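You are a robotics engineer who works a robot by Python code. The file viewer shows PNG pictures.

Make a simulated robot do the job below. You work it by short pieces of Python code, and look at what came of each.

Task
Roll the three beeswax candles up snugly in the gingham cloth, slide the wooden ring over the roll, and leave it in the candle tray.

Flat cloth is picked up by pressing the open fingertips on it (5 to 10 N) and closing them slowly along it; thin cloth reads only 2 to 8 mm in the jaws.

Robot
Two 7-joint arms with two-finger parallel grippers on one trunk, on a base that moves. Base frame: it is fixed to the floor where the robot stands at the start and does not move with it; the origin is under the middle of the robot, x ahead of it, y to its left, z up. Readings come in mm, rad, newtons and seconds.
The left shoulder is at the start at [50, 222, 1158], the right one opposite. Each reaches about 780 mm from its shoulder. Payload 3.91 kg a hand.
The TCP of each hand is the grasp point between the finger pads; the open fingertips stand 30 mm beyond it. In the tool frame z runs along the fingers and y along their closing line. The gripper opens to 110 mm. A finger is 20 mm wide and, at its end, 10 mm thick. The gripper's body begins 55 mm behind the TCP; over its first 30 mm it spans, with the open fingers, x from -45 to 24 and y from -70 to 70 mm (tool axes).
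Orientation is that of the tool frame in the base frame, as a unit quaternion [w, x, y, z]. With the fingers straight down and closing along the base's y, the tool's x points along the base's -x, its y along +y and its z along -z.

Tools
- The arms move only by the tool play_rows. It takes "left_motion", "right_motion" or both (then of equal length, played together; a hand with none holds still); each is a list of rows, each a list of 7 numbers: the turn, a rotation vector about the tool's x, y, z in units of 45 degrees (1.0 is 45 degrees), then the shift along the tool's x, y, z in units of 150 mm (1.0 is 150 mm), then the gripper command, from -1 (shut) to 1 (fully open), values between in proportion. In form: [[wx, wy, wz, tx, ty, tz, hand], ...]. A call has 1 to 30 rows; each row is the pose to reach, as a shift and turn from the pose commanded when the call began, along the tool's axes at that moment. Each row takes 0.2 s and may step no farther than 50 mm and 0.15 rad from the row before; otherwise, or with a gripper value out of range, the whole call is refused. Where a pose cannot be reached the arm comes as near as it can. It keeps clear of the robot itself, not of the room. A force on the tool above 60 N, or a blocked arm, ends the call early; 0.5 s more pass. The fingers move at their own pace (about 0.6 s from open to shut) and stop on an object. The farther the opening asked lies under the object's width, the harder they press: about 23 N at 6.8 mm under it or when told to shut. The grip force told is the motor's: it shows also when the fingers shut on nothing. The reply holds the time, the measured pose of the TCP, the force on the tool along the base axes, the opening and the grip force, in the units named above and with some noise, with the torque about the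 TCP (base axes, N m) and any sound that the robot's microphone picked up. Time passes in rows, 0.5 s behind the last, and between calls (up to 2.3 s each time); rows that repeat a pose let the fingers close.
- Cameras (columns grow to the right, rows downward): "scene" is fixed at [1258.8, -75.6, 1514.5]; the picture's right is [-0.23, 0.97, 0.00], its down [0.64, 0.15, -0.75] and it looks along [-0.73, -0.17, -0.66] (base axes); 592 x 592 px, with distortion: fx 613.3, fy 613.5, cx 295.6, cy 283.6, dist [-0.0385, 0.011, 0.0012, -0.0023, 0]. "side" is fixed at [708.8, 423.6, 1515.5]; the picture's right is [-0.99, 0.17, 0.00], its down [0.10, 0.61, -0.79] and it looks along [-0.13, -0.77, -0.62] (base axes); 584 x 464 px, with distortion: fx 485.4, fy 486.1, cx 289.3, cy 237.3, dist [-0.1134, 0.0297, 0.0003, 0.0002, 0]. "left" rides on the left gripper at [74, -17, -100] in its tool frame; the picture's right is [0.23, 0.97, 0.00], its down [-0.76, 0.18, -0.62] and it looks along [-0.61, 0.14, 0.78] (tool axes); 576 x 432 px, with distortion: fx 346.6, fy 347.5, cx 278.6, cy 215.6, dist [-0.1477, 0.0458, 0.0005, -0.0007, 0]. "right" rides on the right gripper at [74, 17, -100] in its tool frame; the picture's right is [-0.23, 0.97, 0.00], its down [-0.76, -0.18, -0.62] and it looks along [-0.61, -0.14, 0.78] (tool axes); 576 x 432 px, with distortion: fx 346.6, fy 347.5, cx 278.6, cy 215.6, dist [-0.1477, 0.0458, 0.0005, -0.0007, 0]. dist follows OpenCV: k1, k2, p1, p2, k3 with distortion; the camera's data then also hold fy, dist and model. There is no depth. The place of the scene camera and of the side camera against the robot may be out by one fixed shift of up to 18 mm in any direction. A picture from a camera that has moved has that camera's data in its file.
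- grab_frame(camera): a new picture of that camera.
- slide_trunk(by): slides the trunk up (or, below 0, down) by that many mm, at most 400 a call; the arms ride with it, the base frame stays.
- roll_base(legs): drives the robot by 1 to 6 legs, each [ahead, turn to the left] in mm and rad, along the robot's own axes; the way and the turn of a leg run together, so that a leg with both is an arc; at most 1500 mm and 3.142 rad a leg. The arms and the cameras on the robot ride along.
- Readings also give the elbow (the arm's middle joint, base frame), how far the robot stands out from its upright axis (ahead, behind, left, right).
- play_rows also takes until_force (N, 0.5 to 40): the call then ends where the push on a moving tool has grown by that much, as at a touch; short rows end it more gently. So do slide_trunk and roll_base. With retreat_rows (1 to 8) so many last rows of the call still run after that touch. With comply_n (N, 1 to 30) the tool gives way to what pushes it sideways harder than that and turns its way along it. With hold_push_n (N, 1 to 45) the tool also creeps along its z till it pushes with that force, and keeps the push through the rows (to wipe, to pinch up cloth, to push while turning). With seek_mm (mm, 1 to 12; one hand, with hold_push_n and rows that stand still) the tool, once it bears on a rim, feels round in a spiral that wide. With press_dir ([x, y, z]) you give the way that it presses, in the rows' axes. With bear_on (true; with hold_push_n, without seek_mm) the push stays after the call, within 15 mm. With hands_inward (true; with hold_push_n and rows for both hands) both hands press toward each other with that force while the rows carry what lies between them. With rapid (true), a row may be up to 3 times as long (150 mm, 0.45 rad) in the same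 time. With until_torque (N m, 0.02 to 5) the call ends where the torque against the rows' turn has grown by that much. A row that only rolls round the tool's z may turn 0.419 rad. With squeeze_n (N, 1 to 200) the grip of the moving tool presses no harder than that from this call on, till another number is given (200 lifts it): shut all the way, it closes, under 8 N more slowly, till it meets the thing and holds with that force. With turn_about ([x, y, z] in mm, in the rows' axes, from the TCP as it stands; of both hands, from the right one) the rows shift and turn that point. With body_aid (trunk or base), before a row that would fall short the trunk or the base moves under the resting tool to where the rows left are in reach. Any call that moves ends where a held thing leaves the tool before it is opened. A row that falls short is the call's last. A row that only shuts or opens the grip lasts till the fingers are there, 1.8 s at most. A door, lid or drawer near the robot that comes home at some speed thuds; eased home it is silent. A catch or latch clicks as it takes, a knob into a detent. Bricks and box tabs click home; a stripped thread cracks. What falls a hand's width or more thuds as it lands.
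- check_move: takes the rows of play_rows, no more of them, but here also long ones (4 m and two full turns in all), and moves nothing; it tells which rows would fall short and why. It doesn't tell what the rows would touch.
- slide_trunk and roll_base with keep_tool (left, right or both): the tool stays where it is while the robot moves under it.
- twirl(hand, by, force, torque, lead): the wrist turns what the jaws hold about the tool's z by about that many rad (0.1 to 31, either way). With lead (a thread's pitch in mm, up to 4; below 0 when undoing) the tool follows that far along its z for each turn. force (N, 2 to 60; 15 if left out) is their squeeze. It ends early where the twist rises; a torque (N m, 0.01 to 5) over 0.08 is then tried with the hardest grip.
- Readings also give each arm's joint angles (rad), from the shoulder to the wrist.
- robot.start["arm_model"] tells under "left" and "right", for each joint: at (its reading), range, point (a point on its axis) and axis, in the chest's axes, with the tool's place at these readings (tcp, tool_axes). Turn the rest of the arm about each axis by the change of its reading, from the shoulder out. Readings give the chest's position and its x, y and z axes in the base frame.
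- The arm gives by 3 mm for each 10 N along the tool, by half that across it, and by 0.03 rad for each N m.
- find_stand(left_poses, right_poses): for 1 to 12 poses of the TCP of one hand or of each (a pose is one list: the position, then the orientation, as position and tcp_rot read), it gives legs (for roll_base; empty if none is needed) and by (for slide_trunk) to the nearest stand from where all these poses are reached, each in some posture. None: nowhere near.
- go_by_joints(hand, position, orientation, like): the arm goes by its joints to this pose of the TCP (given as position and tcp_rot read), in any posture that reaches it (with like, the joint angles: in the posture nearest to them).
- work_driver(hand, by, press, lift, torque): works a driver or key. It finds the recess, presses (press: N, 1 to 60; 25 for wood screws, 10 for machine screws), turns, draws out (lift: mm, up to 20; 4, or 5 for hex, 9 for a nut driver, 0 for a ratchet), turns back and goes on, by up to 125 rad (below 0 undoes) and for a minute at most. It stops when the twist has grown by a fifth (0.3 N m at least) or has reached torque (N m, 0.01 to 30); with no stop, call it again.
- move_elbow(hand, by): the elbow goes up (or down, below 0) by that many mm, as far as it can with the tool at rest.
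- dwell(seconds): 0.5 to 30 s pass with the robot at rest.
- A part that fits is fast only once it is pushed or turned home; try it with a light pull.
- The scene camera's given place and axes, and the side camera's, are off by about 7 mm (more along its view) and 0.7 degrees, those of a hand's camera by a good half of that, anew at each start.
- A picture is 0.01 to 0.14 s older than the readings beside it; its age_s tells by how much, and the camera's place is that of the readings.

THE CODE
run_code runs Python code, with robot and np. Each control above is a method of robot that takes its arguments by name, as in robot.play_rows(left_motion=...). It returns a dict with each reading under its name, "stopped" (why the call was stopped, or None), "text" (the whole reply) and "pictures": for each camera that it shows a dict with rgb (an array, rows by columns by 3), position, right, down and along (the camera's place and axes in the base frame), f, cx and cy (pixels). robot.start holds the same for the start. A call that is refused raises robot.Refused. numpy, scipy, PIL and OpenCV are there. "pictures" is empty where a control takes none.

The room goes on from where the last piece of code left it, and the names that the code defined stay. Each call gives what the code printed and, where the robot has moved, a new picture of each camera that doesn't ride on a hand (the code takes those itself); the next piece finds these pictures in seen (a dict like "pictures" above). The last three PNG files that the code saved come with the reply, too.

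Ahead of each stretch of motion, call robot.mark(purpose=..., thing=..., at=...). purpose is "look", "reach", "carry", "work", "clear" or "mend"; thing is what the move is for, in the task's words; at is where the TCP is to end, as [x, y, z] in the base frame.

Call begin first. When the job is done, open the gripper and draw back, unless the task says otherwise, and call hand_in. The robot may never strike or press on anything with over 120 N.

Request:
begin()

```text
The code runs in /workdir/runs/start0.
clock: 0.0
left_position: [404.5, 1.0, 1154.2]
left_tcp_rot: [-0.001, -0.001, 1.0, 0.0]
left_ft_force: [0.0, 0.2, -0.5]
left_torque: [0.02, -0.01, -0.04]
left_width: 110.2
left_grasp_force: 0.0
left_joint angles: [2.33, 0.178, -1.929, 1.492, -0.812, 1.484, -2.0]
left_elbow: [270.5, 258.8, 1357.9]
right_position: [305.3, -352.1, 1129.2]
right_tcp_rot: [0.0, 0.0, 1.0, -0.001]
right_ft_force: [-0.3, -0.1, -0.1]
right_torque: [0.02, 0.02, 0.0]
right_width: 109.9
right_grasp_force: 0.1
right_joint angles: [-0.11, 1.822, 0.569, 2.091, -1.117, 1.824, -2.477]
right_elbow: [73.6, -505.7, 1238.8]
trunk travel left (down, up): [-400.0, 82.0]
robot x, y, heading: [-2.7, -0.3, -0.002]
stands out: [449.0, 293.0, 322.0, 577.0]
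chest position: [-0.7, -0.1, 1158.7]
chest axes: [[1.0, 0.0, 0.0], [0.0, 1.0, 0.0], [0.0, 0.0, 1.0]]
at 0 s; pictures: scene, side
```

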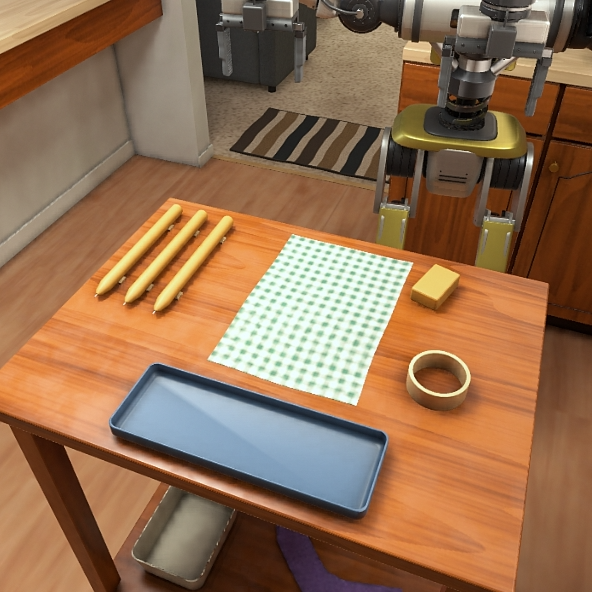

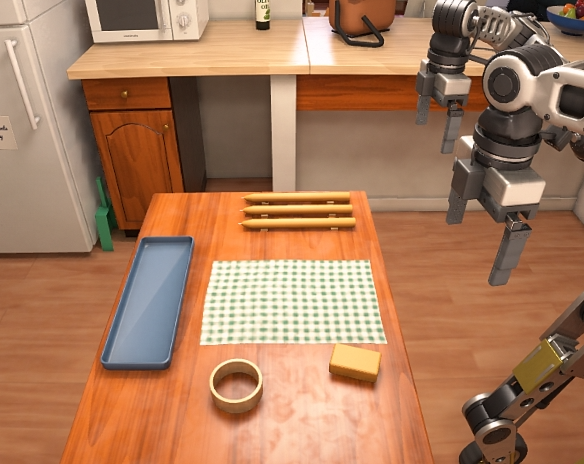

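```python
import pprint, cv2
from PIL import Image
s=robot.start
for k,v in s.items():
    if k not in('pictures','text'): print(k, v)
for c,p in s['pictures'].items():
    print(c,{k:v for k,v in p.items() if k!='rgb'})
    im=Image.fromarray(p['rgb']); im.resize((im.width*2,im.height*2),Image.LANCZOS).save(f'{c}0.png')
print([m for m in dir(robot) if not m.startswith('_')])
```

```text
stopped None
clock 0.0
left_position [404.5, 1.0, 1154.2]
left_tcp_rot [-0.001, -0.001, 1.0, 0.0]
left_ft_force [0.0, 0.2, -0.5]
left_torque [0.02, -0.01, -0.04]
left_width 110.2
left_grasp_force 0.0
left_joint angles [2.33, 0.178, -1.929, 1.492, -0.812, 1.484, -2.0]
left_elbow [270.5, 258.8, 1357.9]
right_position [305.3, -352.1, 1129.2]
right_tcp_rot [0.0, 0.0, 1.0, -0.001]
right_ft_force [-0.3, -0.1, -0.1]
right_torque [0.02, 0.02, 0.0]
right_width 109.9
right_grasp_force 0.1
right_joint angles [-0.11, 1.822, 0.569, 2.091, -1.117, 1.824, -2.477]
right_elbow [73.6, -505.7, 1238.8]
trunk travel left (down, up) [-400.0, 82.0]
robot x, y, heading [-2.7, -0.3, -0.002]
stands out [449.0, 293.0, 322.0, 577.0]
chest position [-0.7, -0.1, 1158.7]
chest axes [[1.0, 0.0, 0.0], [0.0, 1.0, 0.0], [0.0, 0.0, 1.0]]
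arm_model {'left': {'at': [2.32914, 0.17872, -1.92929, 1.49208, -0.8121, 1.48318, -2.0005], 'range': [[-1.15192, 2.96706], [-0.40143, 2.56563], [-2.56563, 2.56563], [0.03491, 2.51327], [-2.86234, 2.86234], [-2.00713, 2.00713], [-3.00197, 3.00197]], 'point': [[50.0, 157.8, 0.0], [50.0, 222.2, 0.0], [113.8, 238.1, 60.4], [269.8, 256.7, 198.6], [322.0, 178.3, 204.3], [403.6, 1.1, 187.4], [403.7, 1.1, 132.4]], 'axis': [[0.0, -1.0, 0.0], [-0.6878, 0.0, 0.7259], [-0.7144, -0.1777, -0.6768], [0.5988, 0.3453, -0.7227], [-0.4171, 0.9047, 0.0867], [0.9081, 0.4187, 0.0005], [-0.0008, 0.0007, 1.0]], 'slides': [False, False, False, False, False, False, False], 'tcp': [403.8, 1.0, -2.6], 'tool_axes': [[-1.0, -0.0023, -0.0008], [-0.0023, 1.0, -0.0007], [0.0008, -0.0007, -1.0]]}, 'right': {'at': [-0.10908, 1.82125, 0.56863, 2.09056, -1.11666, 1.82317, -2.47732], 'range': [[-1.15192, 2.96706], [-0.40143, 2.56563], [-2.56563, 2.56563], [0.03491, 2.51327], [-2.86234, 2.86234], [-2.00713, 2.00713], [-3.00197, 3.00197]], 'point': [[50.0, -157.8, 0.0], [50.0, -222.2, 0.0], [52.4, -308.7, 22.0], [75.9, -507.9, 81.9], [155.6, -468.4, 113.2], [305.0, -351.4, 161.8], [305.0, -351.5, 106.8]], 'axis': [[0.0, -1.0, 0.0], [-0.994, 0.0, 0.1089], [0.027, -0.9688, 0.2464], [-0.4464, 0.2088, 0.8701], [0.7629, 0.597, 0.2481], [-0.6161, 0.7877, -0.0009], [-0.0007, -0.0017, -1.0]], 'slides': [False, False, False, False, False, False, False], 'tcp': [304.9, -351.8, -28.2], 'tool_axes': [[-1.0, 0.0005, 0.0007], [0.0005, 1.0, -0.0017], [-0.0007, -0.0017, -1.0]]}}
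scene {'position': array([1258.8,  -75.6, 1514.5]), 'right': array([-0.2265,  0.974 ,  0.    ]), 'down': array([ 0.64  ,  0.1489, -0.7538]), 'along': array([-0.7342, -0.1708, -0.6571]), 'f': 613.3, 'cx': 295.6, 'cy': 283.6, 'fy': 613.5, 'dist': array([-0.0385,  0.011 ,  0.0012, -0.0023,  0.    ]), 'model': 'radial', 'age_s': 0.108}
right {'position': array([ 231.6, -334.4, 1231.1]), 'right': array([ 0.2294,  0.9733, -0.0017]), 'down': array([ 0.7617, -0.1784,  0.6229]), 'along': array([ 0.6059, -0.1442, -0.7823]), 'f': 346.6, 'cx': 278.6, 'cy': 215.6, 'fy': 347.5, 'dist': array([-0.1477,  0.0458,  0.0005, -0.0007,  0.    ]), 'model': 'radial', 'age_s': 0.09}
left {'position': array([ 330.9,  -16.8, 1255.9]), 'right': array([-0.231 ,  0.9729, -0.0018]), 'down': array([0.7601, 0.1816, 0.6239]), 'along': array([ 0.6073,  0.1428, -0.7815]), 'f': 346.6, 'cx': 278.6, 'cy': 215.6, 'fy': 347.5, 'dist': array([-0.1477,  0.0458,  0.0005, -0.0007,  0.    ]), 'model': 'radial', 'age_s': 0.086}
side {'position': array([ 708.8,  423.6, 1515.5]), 'right': array([-0.986 ,  0.1666,  0.    ]), 'down': array([ 0.103 ,  0.6098, -0.7858]), 'along': array([-0.1309, -0.7749, -0.6184]), 'f': 485.4, 'cx': 289.3, 'cy': 237.3, 'fy': 486.1, 'dist': array([-0.1134,  0.0297,  0.0003,  0.0002,  0.    ]), 'model': 'radial', 'age_s': 0.089}
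['Refused', 'start']
at 0 s; pictures: right0.png, left0.png, side0.png
```

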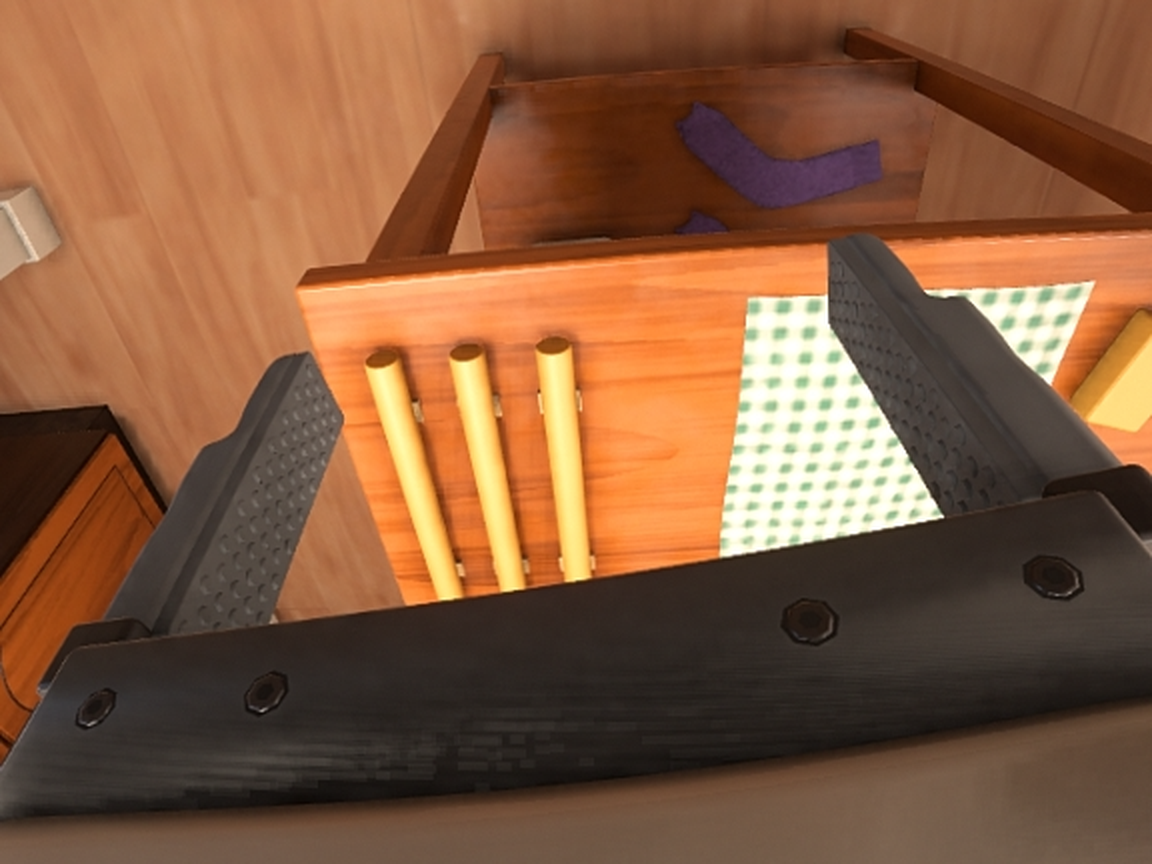

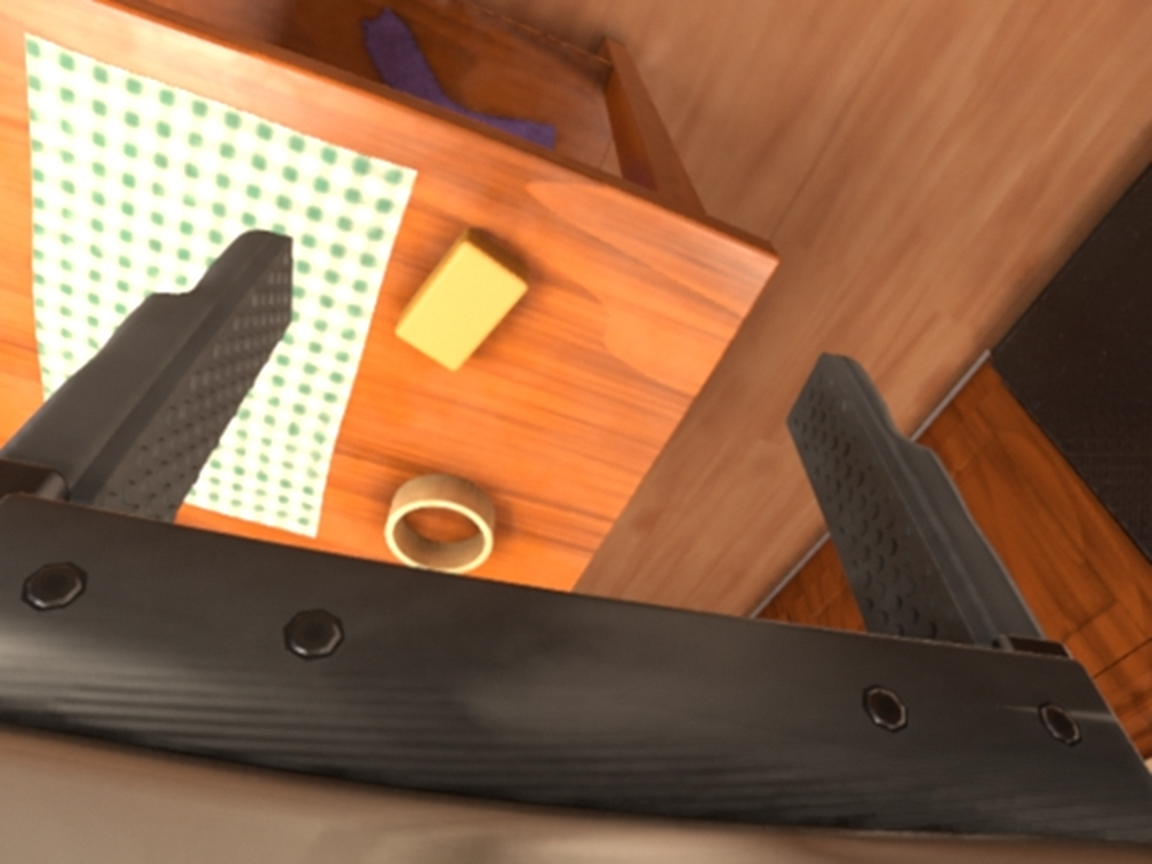

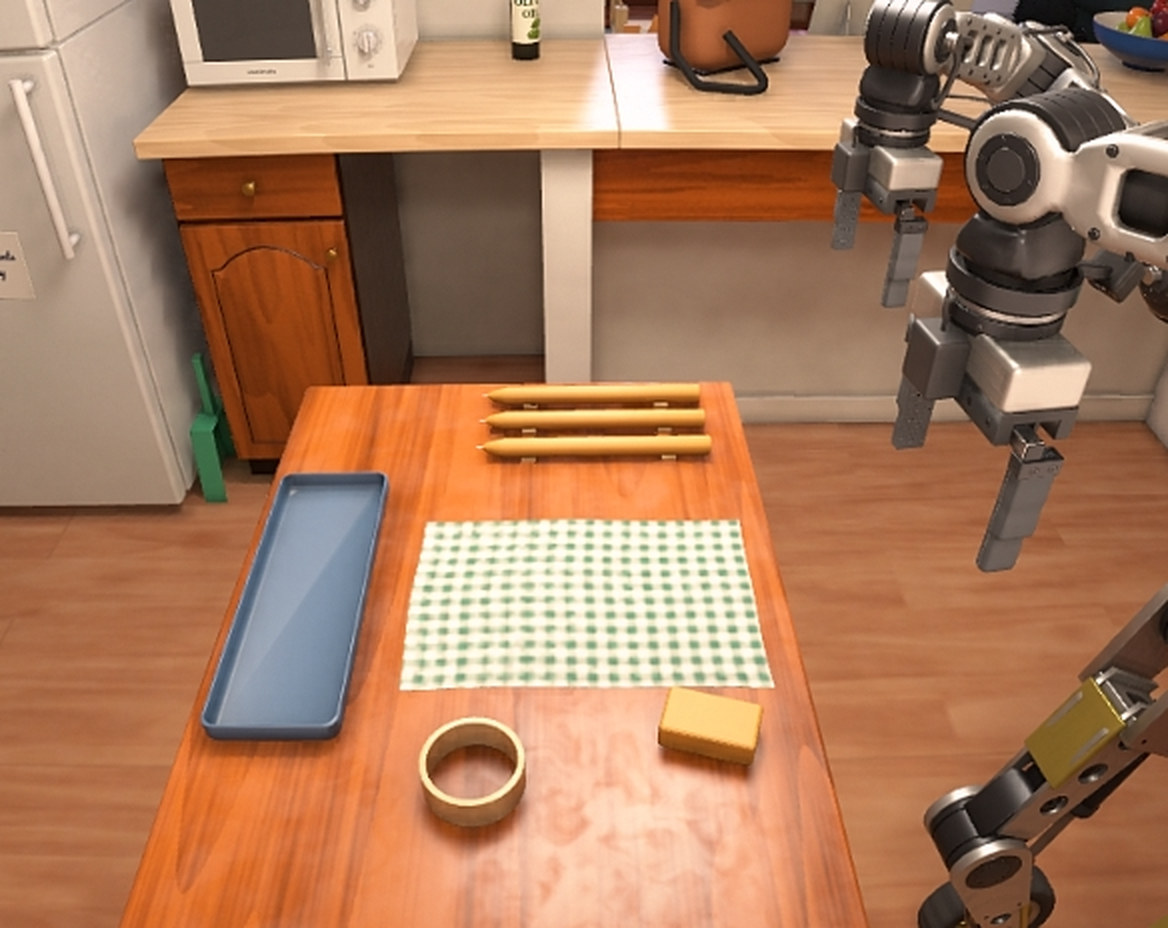

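View /workdir/runs/start0/scene0.png

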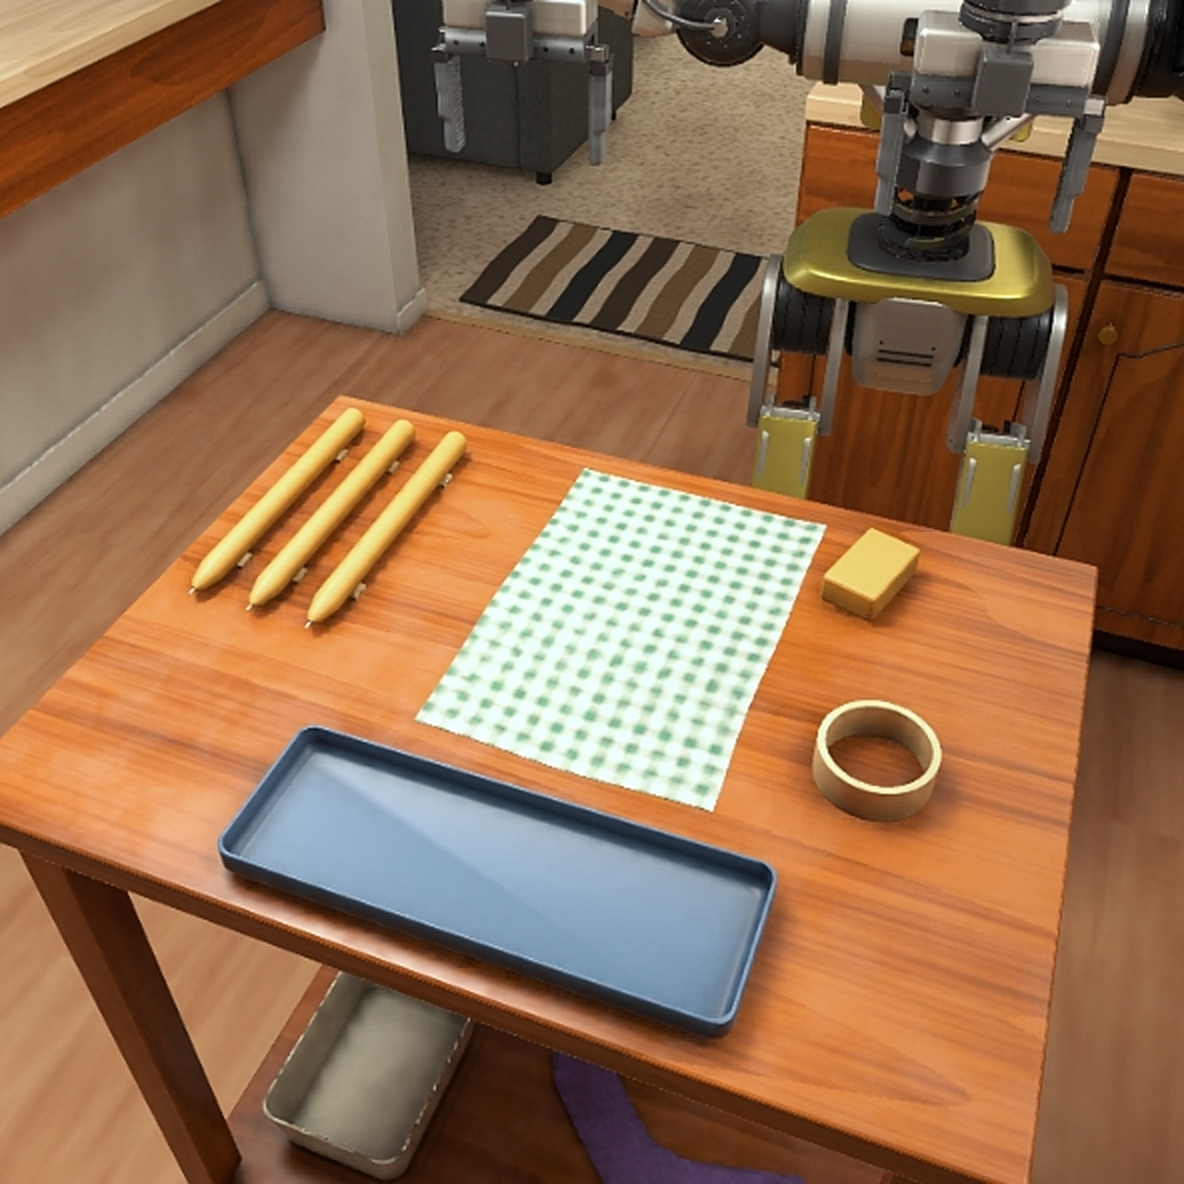

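```python
from scipy.spatial.transform import Rotation as Rot
from scipy.optimize import least_squares
P0=s['pictures']
def Kof(p): return np.array([[p['f'],0,p['cx']],[0,p.get('fy',p['f']),p['cy']],[0,0,1.]])
def Rof(p): return np.array([p['right'],p['down'],p['along']])
def ray(p,uv):
    x=cv2.undistortPointsIter(np.array([[uv]],float),Kof(p),np.array(p['dist'],float),None,None,(3,100,1e-10))[0,0]
    d=Rof(p).T@np.array([x[0],x[1],1.]); return np.array(p['position'],float),d/np.linalg.norm(d)
def proj(p,X):
    X=np.atleast_2d(np.array(X,float)); Xc=(X-p['position'])@Rof(p).T
    return cv2.projectPoints(Xc,np.zeros(3),np.zeros(3),Kof(p),np.array(p['dist'],float))[0][:,0]
def onz(p,uv,z):
    o,d=ray(p,uv); return o+d*(z-o[2])/d[2]
def tri(obs):
    A=np.zeros((3,3));b=np.zeros(3);R=[]
    for p,uv in obs:
        o,d=ray(p,uv);M=np.eye(3)-np.outer(d,d);A+=M;b+=M@o;R.append((o,M))
    X=np.linalg.solve(A,b); return X,[round(float(np.linalg.norm(M@(X-o))),1) for o,M in R]
def h(uv,k=2): return ((uv[0]+.5)/k-.5,(uv[1]+.5)/k-.5)
pts={'A':dict(scene=(584,468),side=(740,519),right=(748,297),left=(25,33)),
'B':dict(scene=(827,525),side=(774,686),right=(1094,281),left=(417,171)),
'C':dict(scene=(714,810),side=(401,689),left=(316,537)),
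'D':dict(scene=(415,718),side=(427,522)),
'Tnr':dict(scene=(338,396),side=(732,382),right=(298,286)),
'Tnl':dict(scene=(1097,567),left=(778,259)),
'ringtop':dict(scene=(877,746),side=(472,761),left=(439,535)),
'wick1':dict(scene=(307,627),side=(476,447)),
'wick2':dict(scene=(247,609),side=(480,421)),
'wick3':dict(scene=(189,594),side=(484,396)),
'butt1':dict(scene=(457,441),side=(711,444),right=(553,345)),
'butt2':dict(scene=(404,429),side=(705,418),right=(467,353)),
'butt3':dict(scene=(353,417),side=(700,393),right=(382,358)),
'blockfl':dict(scene=(875,601),side=(659,727),left=(456,370)),
}
np.set_printoptions(precision=1,suppress=True,linewidth=150)
for k,o in pts.items():
    X,r=tri([(P0[c],h(uv)) for c,uv in o.items()]); print(k,X,r)
    if 'scene' in o and 'side' in o: print('    fixed only',*tri([(P0[c],h(o[c])) for c in('scene','side')]))
    if 'left' in o and 'right' in o: print('    hand only',*tri([(P0[c],h(o[c])) for c in('left','right')]))
def crop(p,box,k,name):
    im=Image.fromarray(p['rgb']).crop(box); im.resize((im.width*k,im.height*k),Image.BICUBIC).save(name)
crop(P0['scene'],(80,190,260,330),6,'a.png')
crop(P0['side'],(225,180,375,245),8,'b.png')
crop(P0['right'],(160,150,330,310),6,'c.png')
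```

```text
A [ 429.7 -272.8  884.5] [2.5, 1.9, 0.9, 0.9]
    fixed only [ 426.6 -275.6  881.4] [1.2, 1.2]
    hand only [ 430.4 -272.   884.6] [0.1, 0.1]
B [462.  -63.8 884.3] [1.7, 1.8, 0.7, 0.7]
    fixed only [461.4 -63.3 884.2] [1.6, 1.6]
    hand only [462.7 -64.1 883.6] [0.3, 0.3]
C [ 767.6 -110.4  885.3] [0.8, 1.1, 1.3]
    fixed only [ 767.7 -109.5  885.7] [0.6, 0.6]
D [ 736.  -320.8  883.9] [1.5, 1.5]
    fixed only [ 736.  -320.8  883.9] [1.5, 1.5]
Tnr [ 365.3 -522.2  880.5] [5.3, 3.9, 4.1]
    fixed only [ 357.5 -531.6  874. ] [0.9, 0.9]
Tnl [464.4 147.6 884.8] [1.2, 1.2]
ringtop [714.2 -14.  909.7] [1.9, 2.4, 1.7]
    fixed only [714.6 -12.7 910.8] [1.9, 1.9]
wick1 [ 678.  -423.2  894.2] [1.1, 1.1]
    fixed only [ 678.  -423.2  894.2] [1.1, 1.1]
wick2 [ 669.1 -474.9  892.3] [1.7, 1.7]
    fixed only [ 669.1 -474.9  892.3] [1.7, 1.7]
wick3 [ 660.3 -527.5  889.7] [1.0, 1.0]
    fixed only [ 660.3 -527.5  889.7] [1.0, 1.0]
butt1 [ 429.3 -386.1  895. ] [2.9, 2.3, 1.9]
    fixed only [ 425.4 -390.4  891. ] [1.0, 1.0]
butt2 [ 422.9 -435.9  894.9] [4.2, 3.1, 2.7]
    fixed only [ 417.5 -442.1  889.6] [1.6, 1.6]
butt3 [ 415.1 -486.2  894.4] [4.9, 3.1, 3.4]
    fixed only [ 409.3 -493.8  889.1] [1.7, 1.7]
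blockfl [570.4 -22.8 906.6] [1.2, 1.5, 1.0]
    fixed only [570.8 -22.  907.3] [1.2, 1.2]
at 0 s; pictures: a.png, b.png, c.png
```

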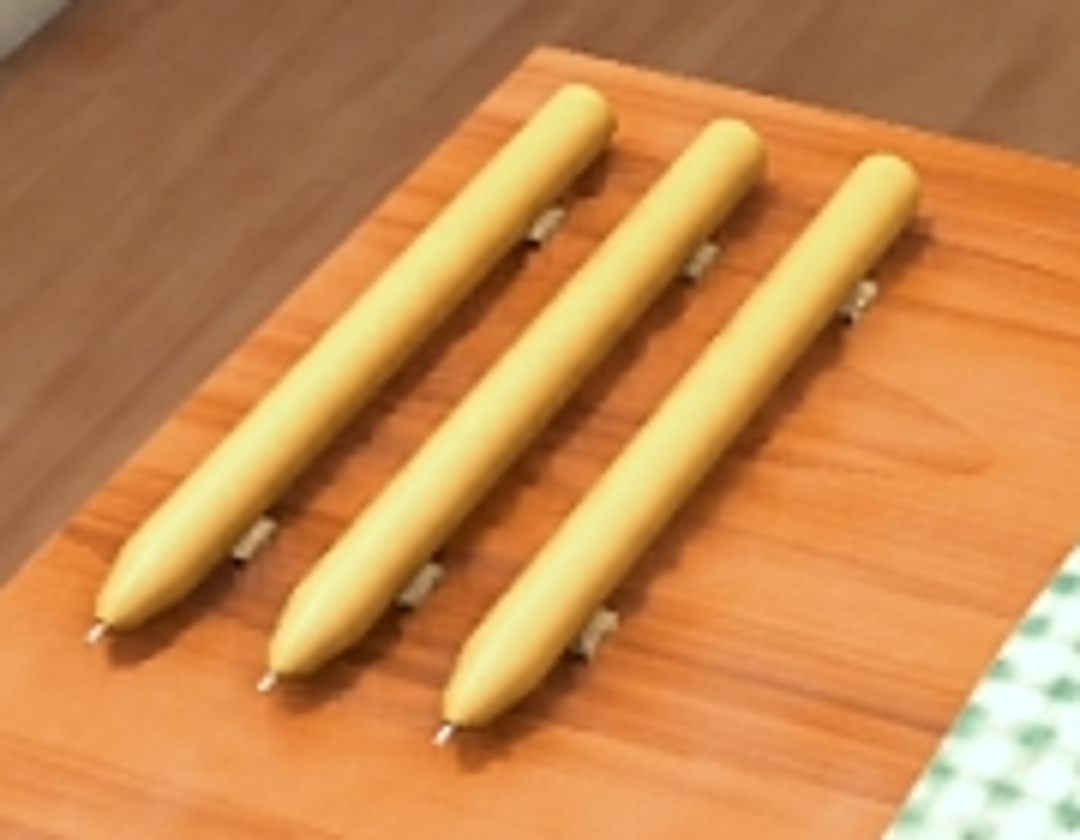

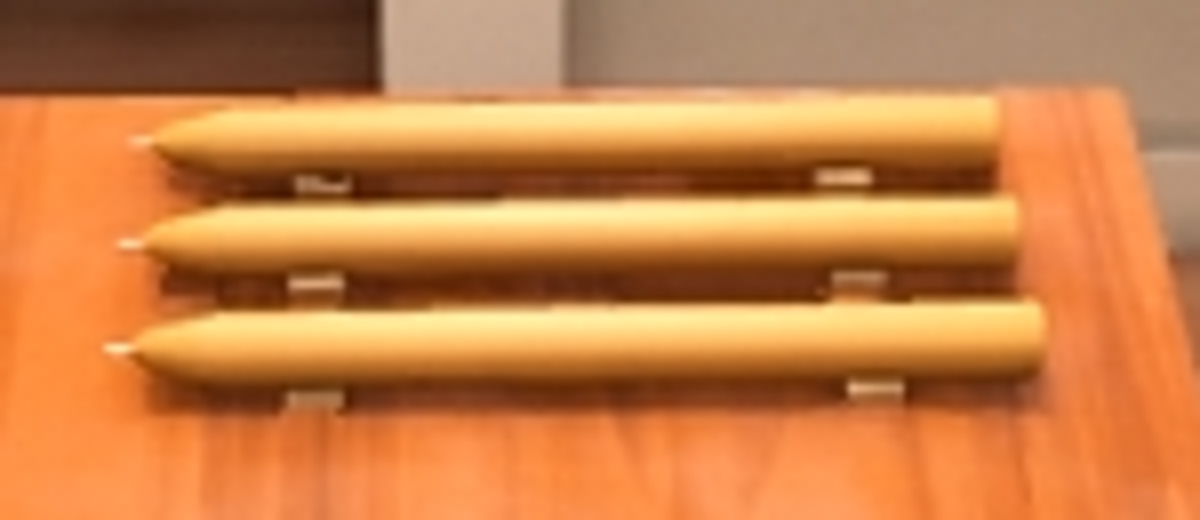

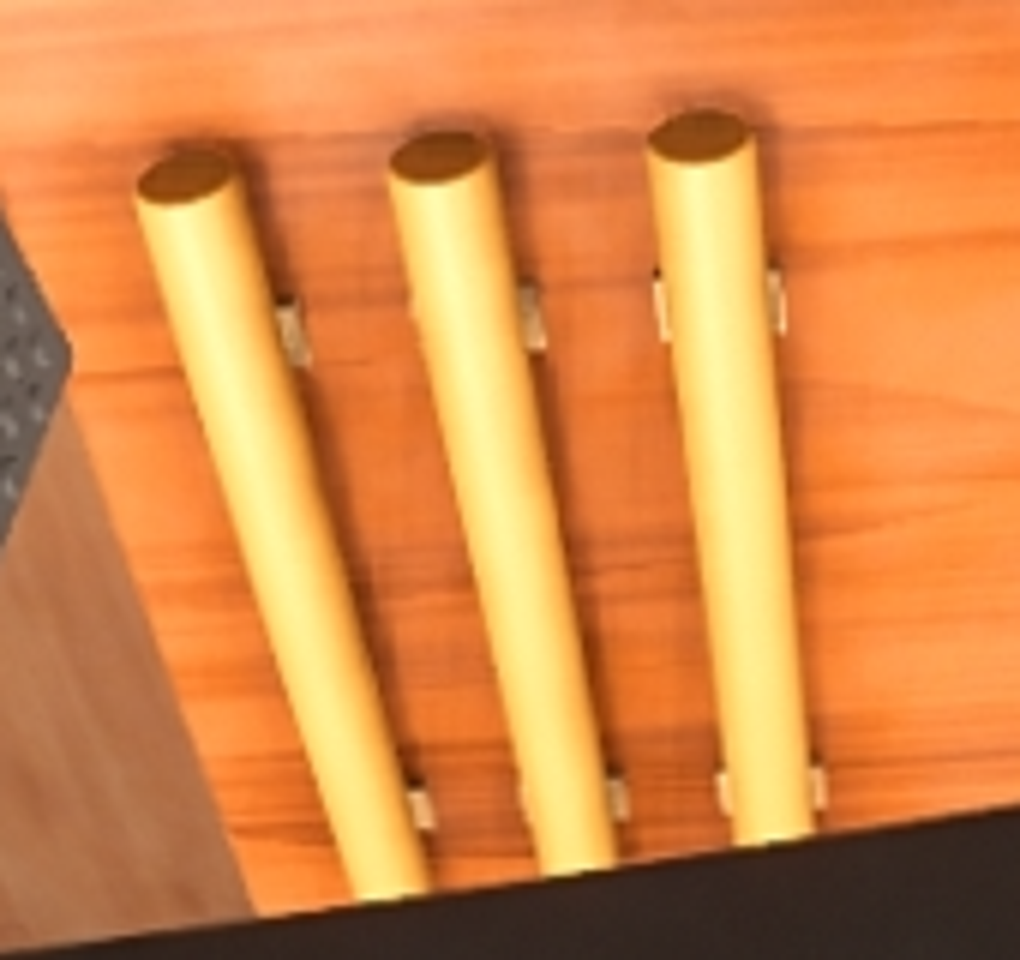

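```python
ZT=884.
ang=np.arctan2(-47.3,306.)
U=np.array([np.cos(ang),np.sin(ang),0]);V=np.array([-np.sin(ang),np.cos(ang),0]);W=np.array([0,0,1.])
O=np.array([430.,-272.3,ZT])
def T(u,v,w=0): return O+u*U+v*V+w*W
def Ti(X): d=np.array(X,float)-O; return np.array([d@U,d@V,d@W])
print(np.degrees(ang))
def ortho(p,w,ur,vr,k,name=None,grid=50):
    us=np.arange(ur[1],ur[0],-1/k);vs=np.arange(vr[1],vr[0],-1/k)
    UU,VV=np.meshgrid(us,vs,indexing='ij')
    X=O+UU[...,None]*U+VV[...,None]*V+w*W
    uv=proj(p,X.reshape(-1,3)).reshape(len(us),len(vs),2).astype(np.float32)
    im=cv2.remap(p['rgb'],uv[...,0],uv[...,1],cv2.INTER_CUBIC)
    if grid:
        for u in range(int(np.ceil(ur[0]/grid))*grid,ur[1],grid):
            r=int((ur[1]-u)*k);cv2.putText(im,str(u),(2,r-2),0,.45,(0,0,255),1)
            for v in range(int(np.ceil(vr[0]/grid))*grid,vr[1],grid):
                c=int((vr[1]-v)*k);cv2.drawMarker(im,(c,r),(0,0,255),0,7,1)
        for v in range(int(np.ceil(vr[0]/grid))*grid,vr[1],grid):
            c=int((vr[1]-v)*k);cv2.putText(im,str(v),(c+2,12),0,.45,(0,0,255),1)
    if name: Image.fromarray(im).save(name)
    return im
ortho(P0['scene'],0,(-60,520),(-290,450),1.6,'a.png')
ortho(P0['side'],0,(-20,330),(-20,230),3.2,'b.png',0)
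crop(P0['side'],(90,220,290,430),5,'c.png')
for n,sc,sd in [('tray nr',(307,727),(388,474)),('tray nl',(778,868),(341,731)),('tray fl',(731,1027),(201,726)),('tray fr',(216,851),(283,474))]:
    X,r=tri([(P0['scene'],h(sc)),(P0['side'],h(sd))]);print(n,Ti(X),r)
for k,o in pts.items():
    X,r=tri([(P0[c],h(uv)) for c,uv in o.items()]); print(k,Ti(X))
```

```text
-8.786961195056413
tray nr [355.2 -56.6  16.3] [0.4, 0.4]
tray nl [347.3 264.4  15.5] [1.6, 1.6]
tray fl [457.3 267.5  22.2] [0.2, 0.2]
tray fr [463.4 -52.5  20.4] [0.1, 0.1]
A [-0.2 -0.5  0.5]
B [ -0.2 211.    0.3]
C [308.9 211.6   1.3]
D [309.8  -1.2  -0.1]
Tnr [ -25.8 -256.8   -3.5]
Tnl [-30.1 420.3   0.8]
ringtop [241.4 298.7  25.7]
wick1 [ 268.1 -111.3   10.2]
wick2 [ 267.2 -163.7    8.3]
wick3 [ 266.6 -217.     5.7]
butt1 [  16.7 -112.6   11. ]
butt2 [  18.  -162.7   10.9]
butt3 [  18.  -213.7   10.4]
blockfl [100.6 268.   22.6]
at 0 s; pictures: a.png, b.png, c.png
```

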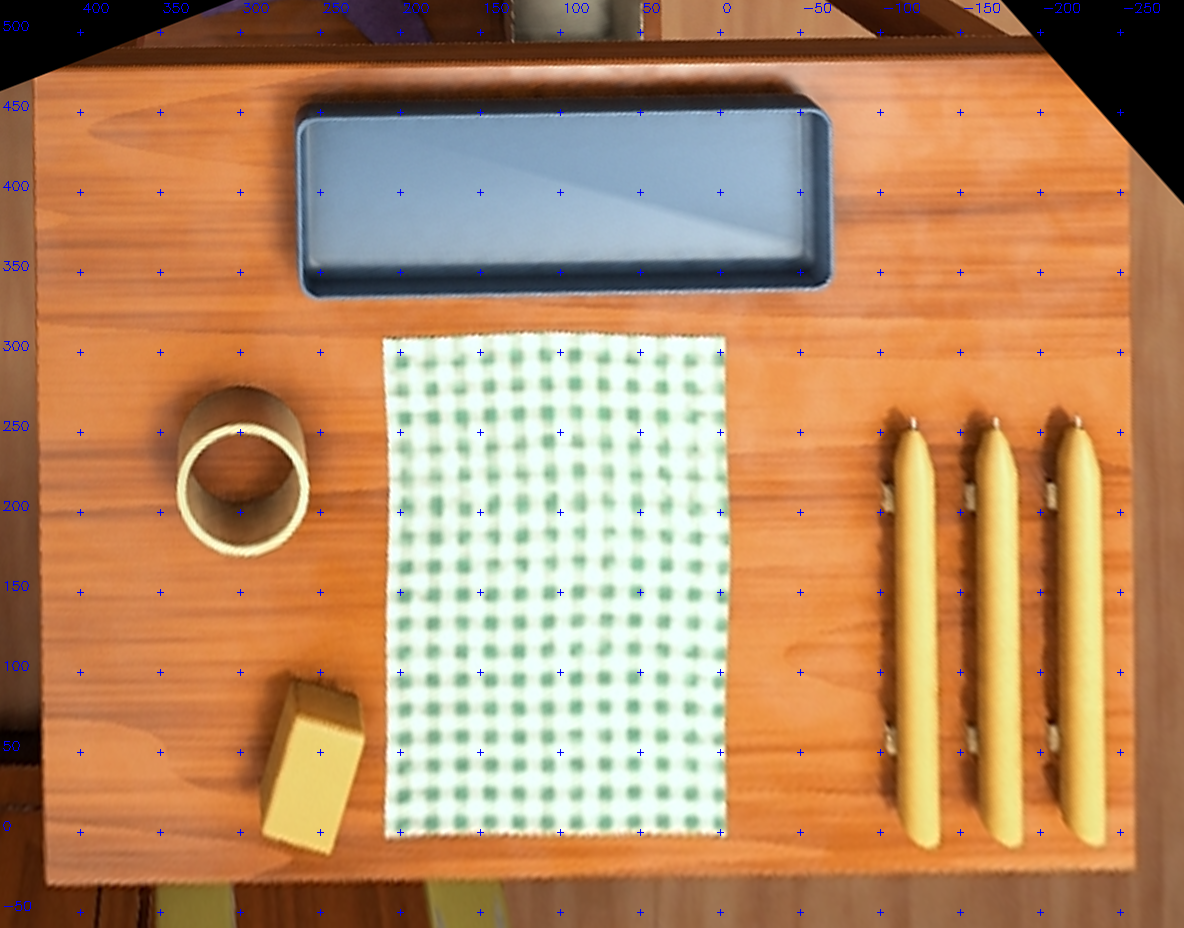

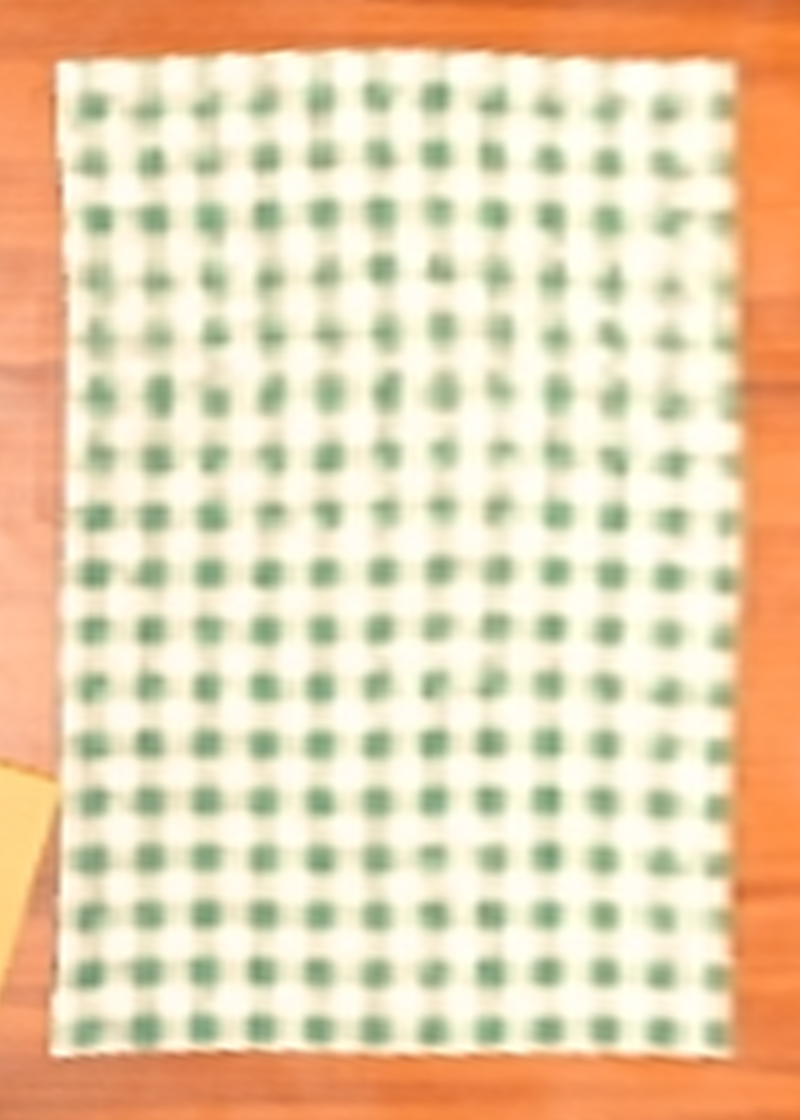

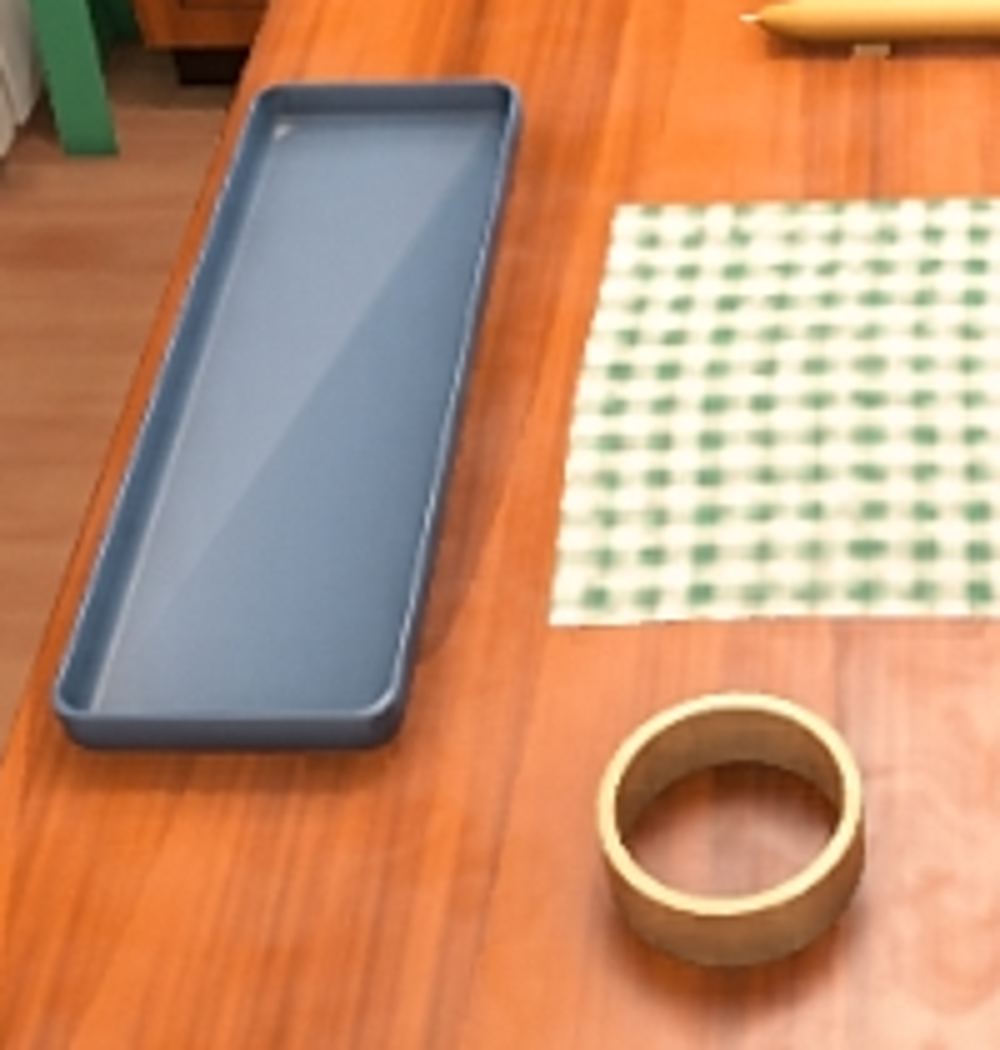

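```python
AM=s['arm_model']
def fk(hand,q):
    m=AM[hand];R=np.eye(3);t=np.zeros(3);pts_=[]
    for i in range(7):
        a=np.array(m['axis'][i]);a/=np.linalg.norm(a);p=np.array(m['point'][i])
        pts_.append(R@p+t)
        Ri=Rot.from_rotvec(a*(q[i]-m['at'][i])).as_matrix()
        t=R@(p-Ri@p)+t;R=R@Ri
    return R@np.array(m['tcp'])+t,R@np.array(m['tool_axes']).T,pts_
def quat(R):
    x,y,z,w=Rot.from_matrix(R).as_quat();return [float(w),float(x),float(y),float(z)]
def mat(q): return Rot.from_quat([q[1],q[2],q[3],q[0]]).as_matrix()
B=np.array([U,V,W]).T
def ori(yaw,lean=0,side=0):
    # yaw: heading of tool x (camera side) from +u, deg; lean>0: hand leans toward +u; side>0: hand leans toward +v
    x=np.array([np.cos(np.radians(yaw)),np.sin(np.radians(yaw)),0]);z=np.array([0,0,-1.]);R=np.array([x,np.cross(z,x),z]).T
    return B@Rot.from_euler('y',lean,degrees=True).as_matrix()@Rot.from_euler('x',-side,degrees=True).as_matrix()@R
def pose(p,R): return [float(a) for a in p]+quat(R)
print('leg',Ti(tri([(P0['scene'],h((997,447))),(P0['side'],h((1090,683)))])[0]),tri([(P0['scene'],h((997,447))),(P0['side'],h((1090,683)))]))
for z in(0,80,200,300): print(z,onz(P0['side'],h((985,905)),z),onz(P0['side'],h((920,905)),z))
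print('robot in table frame',Ti([0,0,0]))
for u in (150,250,300,350,400,450):
    try:
        r=robot.find_stand(left_poses=[pose(T(u,175,30),ori(90))],right_poses=[pose(T(u,35,30),ori(-90))])
        print(u,r if not isinstance(r,dict) else {k:v for k,v in r.items() if k!='pictures'})
    except Exception as e: print(u,e)
crop(P0['side'],(400,0,584,300),4,'a.png')
crop(P0['scene'],(200,0,592,290),3,'b.png')
```

```text
leg [-199.5  300.3   32.5] (array([278.7,  54.9, 916.5]), [50.8, 50.8])
0 [ -84.1 -227.9    0. ] [  23.5 -250.2    0. ]
80 [ -42.3 -193.5   80. ] [  59.7 -214.6   80. ]
200 [  20.5 -141.9  200. ] [ 113.9 -161.2  200. ]
300 [ 72.8 -98.9 300. ] [ 159.2 -116.8  300. ]
robot in table frame [-466.5  203.4 -884. ]
150 {'stopped': None, 'text': 'legs: [[0.0, -1.107], [167.7, 0.0], [0.0, 1.107]]\nby: 0.0', 'legs': [[0.0, -1.107], [167.7, 0.0], [0.0, 1.107]], 'by': 0.0}
250 {'stopped': None, 'text': 'legs: None\nby: None', 'legs': None, 'by': None}
300 {'stopped': None, 'text': 'legs: None\nby: None', 'legs': None, 'by': None}
350 {'stopped': None, 'text': 'legs: [[0.0, -0.304], [1257.2, 0.0], [0.0, 0.042]]\nby: 0.0', 'legs': [[0.0, -0.304], [1257.2, 0.0], [0.0, 0.042]], 'by': 0.0}
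400 {'stopped': None, 'text': 'legs: [[0.0, -0.304], [1257.2, 0.0], [0.0, 0.042]]\nby: 0.0', 'legs': [[0.0, -0.304], [1257.2, 0.0], [0.0, 0.042]], 'by': 0.0}
450 {'stopped': None, 'text': 'legs: [[0.0, -0.304], [1257.2, 0.0], [0.0, 0.304]]\nby: 0.0', 'legs': [[0.0, -0.304], [1257.2, 0.0], [0.0, 0.304]], 'by': 0.0}
at 0 s; pictures: scene, side, a.png, b.png
```

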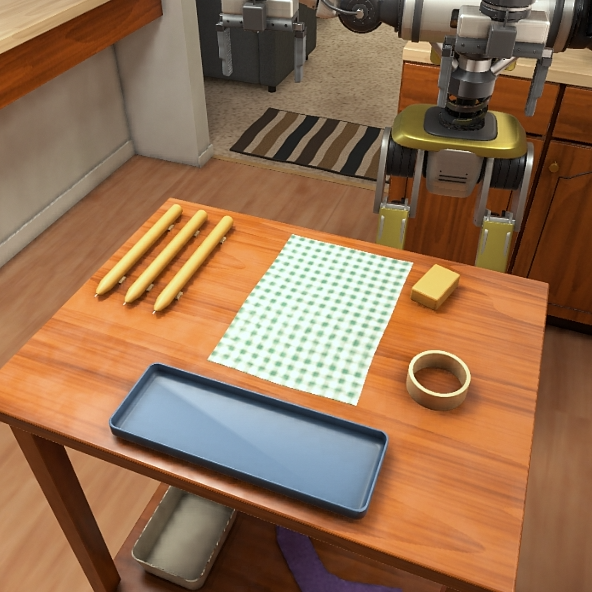

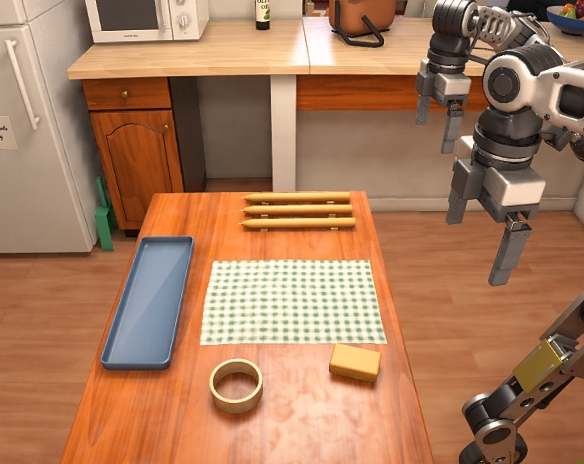

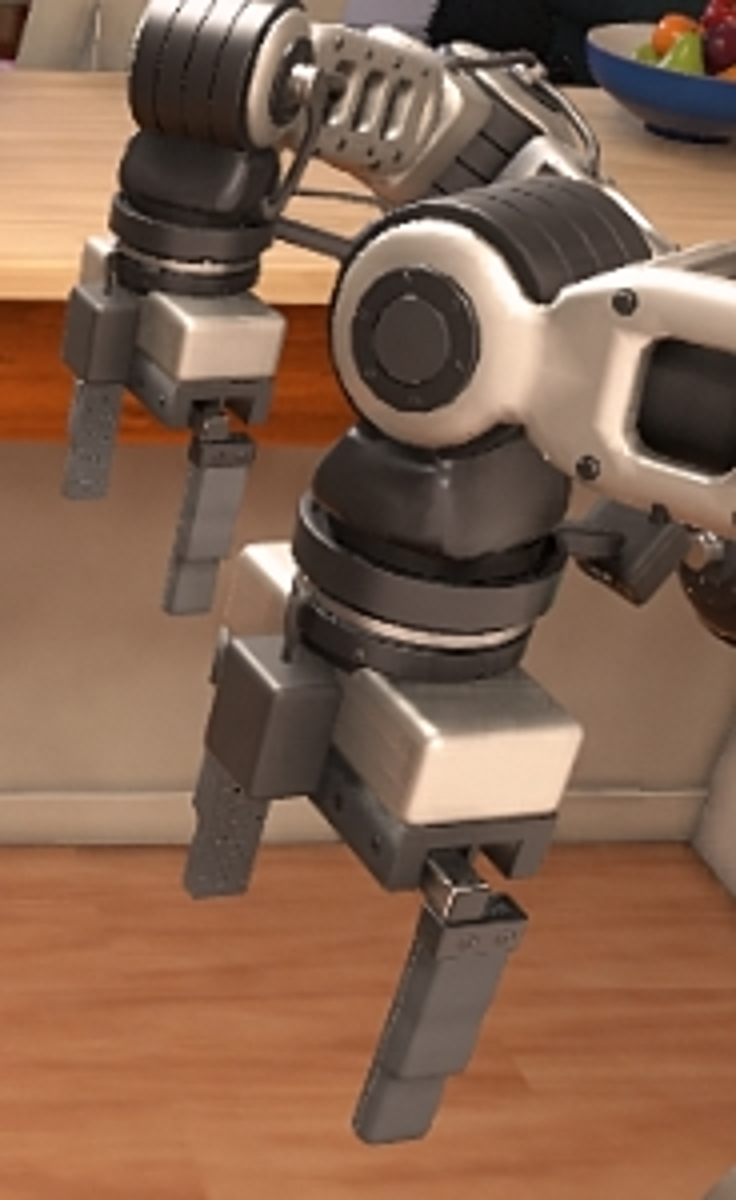

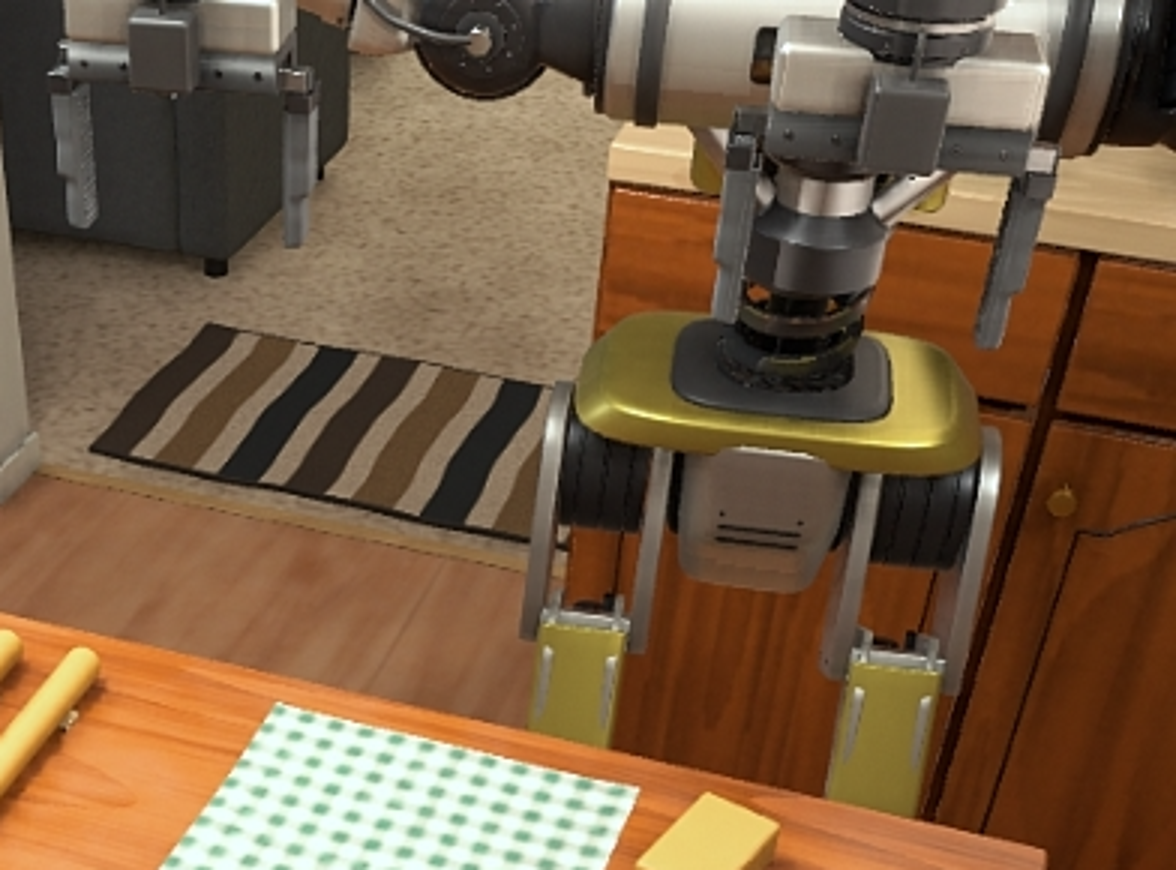

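```python
def ony(p,uv,y):
    o,d=ray(p,uv); return o+d*(y-o[1])/d[1]
for uv in [(922,825),(918,910),(1030,745),(1090,683),(1160,595)]:
    print(uv,ony(P0['side'],h(uv),-110),ony(P0['side'],h(uv),110))
for uv in [(785,413),(997,440),(905,390),(915,290)]:
    print('scene',uv,[onz(P0['scene'],h(uv),z) for z in (600,700,800,900)])
def endpose(legs,x=-2.7,y=-.3,th=-.002):
    for a,t in legs:
        if abs(t)<1e-6: x+=a*np.cos(th);y+=a*np.sin(th)
        else:
            x+=a/t*(np.sin(th+t)-np.sin(th));y-=a/t*(np.cos(th+t)-np.cos(th))
        th+=t
    return x,y,th
for u,v in [(100,100),(150,100),(180,100),(200,100),(220,100),(240,100),(260,100),(280,100),(300,100),(320,100)]:
    r=robot.find_stand(right_poses=[pose(T(u,v-150,30),ori(0))])
    if r['legs'] is None: print(u,None);continue
    x,y,th=endpose(r['legs']);print(u,r['legs'],r['by'],Ti([x,y,ZT]),round(np.degrees(th-ang),1))
# shelf and legs from right cam
crop(P0['side'],(440,280,584,464),5,'a.png')
for uv in [(490,88),(915,62),(487,55),(850,32)]:
    print(uv,[Ti(onz(P0['right'],h(uv),z)) for z in (0,150,250,350)])
```

```text
(922, 825) [ 216.3 -110.   522.5] [419.3 110.  931.9]
(918, 910) [ 165.4 -110.   301.6] [389.5 110.  802.1]
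(1030, 745) [ 119.4 -110.   649.9] [ 362.4  110.  1006.8]
(1090, 683) [  80.9 -110.   745.1] [ 339.8  110.  1062.7]
(1160, 595) [  49.2 -110.   867.9] [ 321.1  110.  1134.9]
scene (785, 413) [array([-126.4, -133.6,  600. ]), array([  25.1, -127.3,  700. ]), array([ 176.5, -120.9,  800. ]), array([ 328. , -114.6,  900. ])]
scene (997, 440) [array([-128.2,  142.3,  600. ]), array([ 23.5, 118.5, 700. ]), array([175.1,  94.7, 800. ]), array([326.8,  70.8, 900. ])]
scene (905, 390) [array([-220.9,   20.8,  600. ]), array([-59.1,  10.3, 700. ]), array([102.7,  -0.3, 800. ]), array([264.5, -10.8, 900. ])]
scene (915, 290) [array([-512.9,   26. ,  600. ]), array([-319.2,   14.9,  700. ]), array([-125.5,    3.7,  800. ]), array([ 68.3,  -7.4, 900. ])]
100 [[75.0, 0.0]] 0.0 [-395.  214.    0.] 8.7
150 [[75.0, 0.0]] 0.0 [-395.  214.    0.] 8.7
180 [[0.0, 0.464], [167.7, 0.0], [0.0, -0.464]] 0.0 [-332.2  299.5    0. ] 8.7
200 [[0.0, 0.464], [167.7, 0.0], [0.0, -0.464]] 0.0 [-332.2  299.5    0. ] 8.7
220 [[0.0, -0.785], [106.1, 0.0], [0.0, 1.047]] 0.0 [-383.7  139.9    0. ] 23.7
240 [[0.0, 0.464], [167.7, 0.0], [0.0, -0.202]] 0.0 [-332.2  299.5    0. ] 23.7
260 [[0.0, -0.785], [106.1, 0.0], [0.0, 1.309]] 0.0 [-383.7  139.9    0. ] 38.7
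280 [[0.0, -1.107], [167.7, 0.0], [0.0, 1.63]] 0.0 [-372.4   65.8    0. ] 38.6
300 [[0.0, -1.107], [167.7, 0.0], [0.0, 2.154]] 0.0 [-372.4   65.8    0. ] 68.7
320 [[0.0, -1.107], [167.7, 0.0], [0.0, 2.154]] 0.0 [-372.4   65.8    0. ] 68.7
(490, 88) [array([  50.3, -225.8, -884. ]), array([  21.4, -209.5, -734. ]), array([   2.2, -198.6, -634. ]), array([ -17.1, -187.7, -534. ])]
(915, 62) [array([  44.3,  492.5, -884. ]), array([  16.2,  421.3, -734. ]), array([  -2.6,  373.9, -634. ]), array([ -21.3,  326.4, -534. ])]
(487, 55) [array([  -2.4, -224.1, -884. ]), array([ -24.9, -207.9, -734. ]), array([ -39.8, -197.2, -634. ]), array([ -54.8, -186.4, -534. ])]
(850, 32) [array([  -5.2,  372.5, -884. ]), array([ -27.3,  316. , -734. ]), array([ -42. ,  278.3, -634. ]), array([ -56.8,  240.5, -534. ])]
at 0 s; pictures: scene, side, a.png
```

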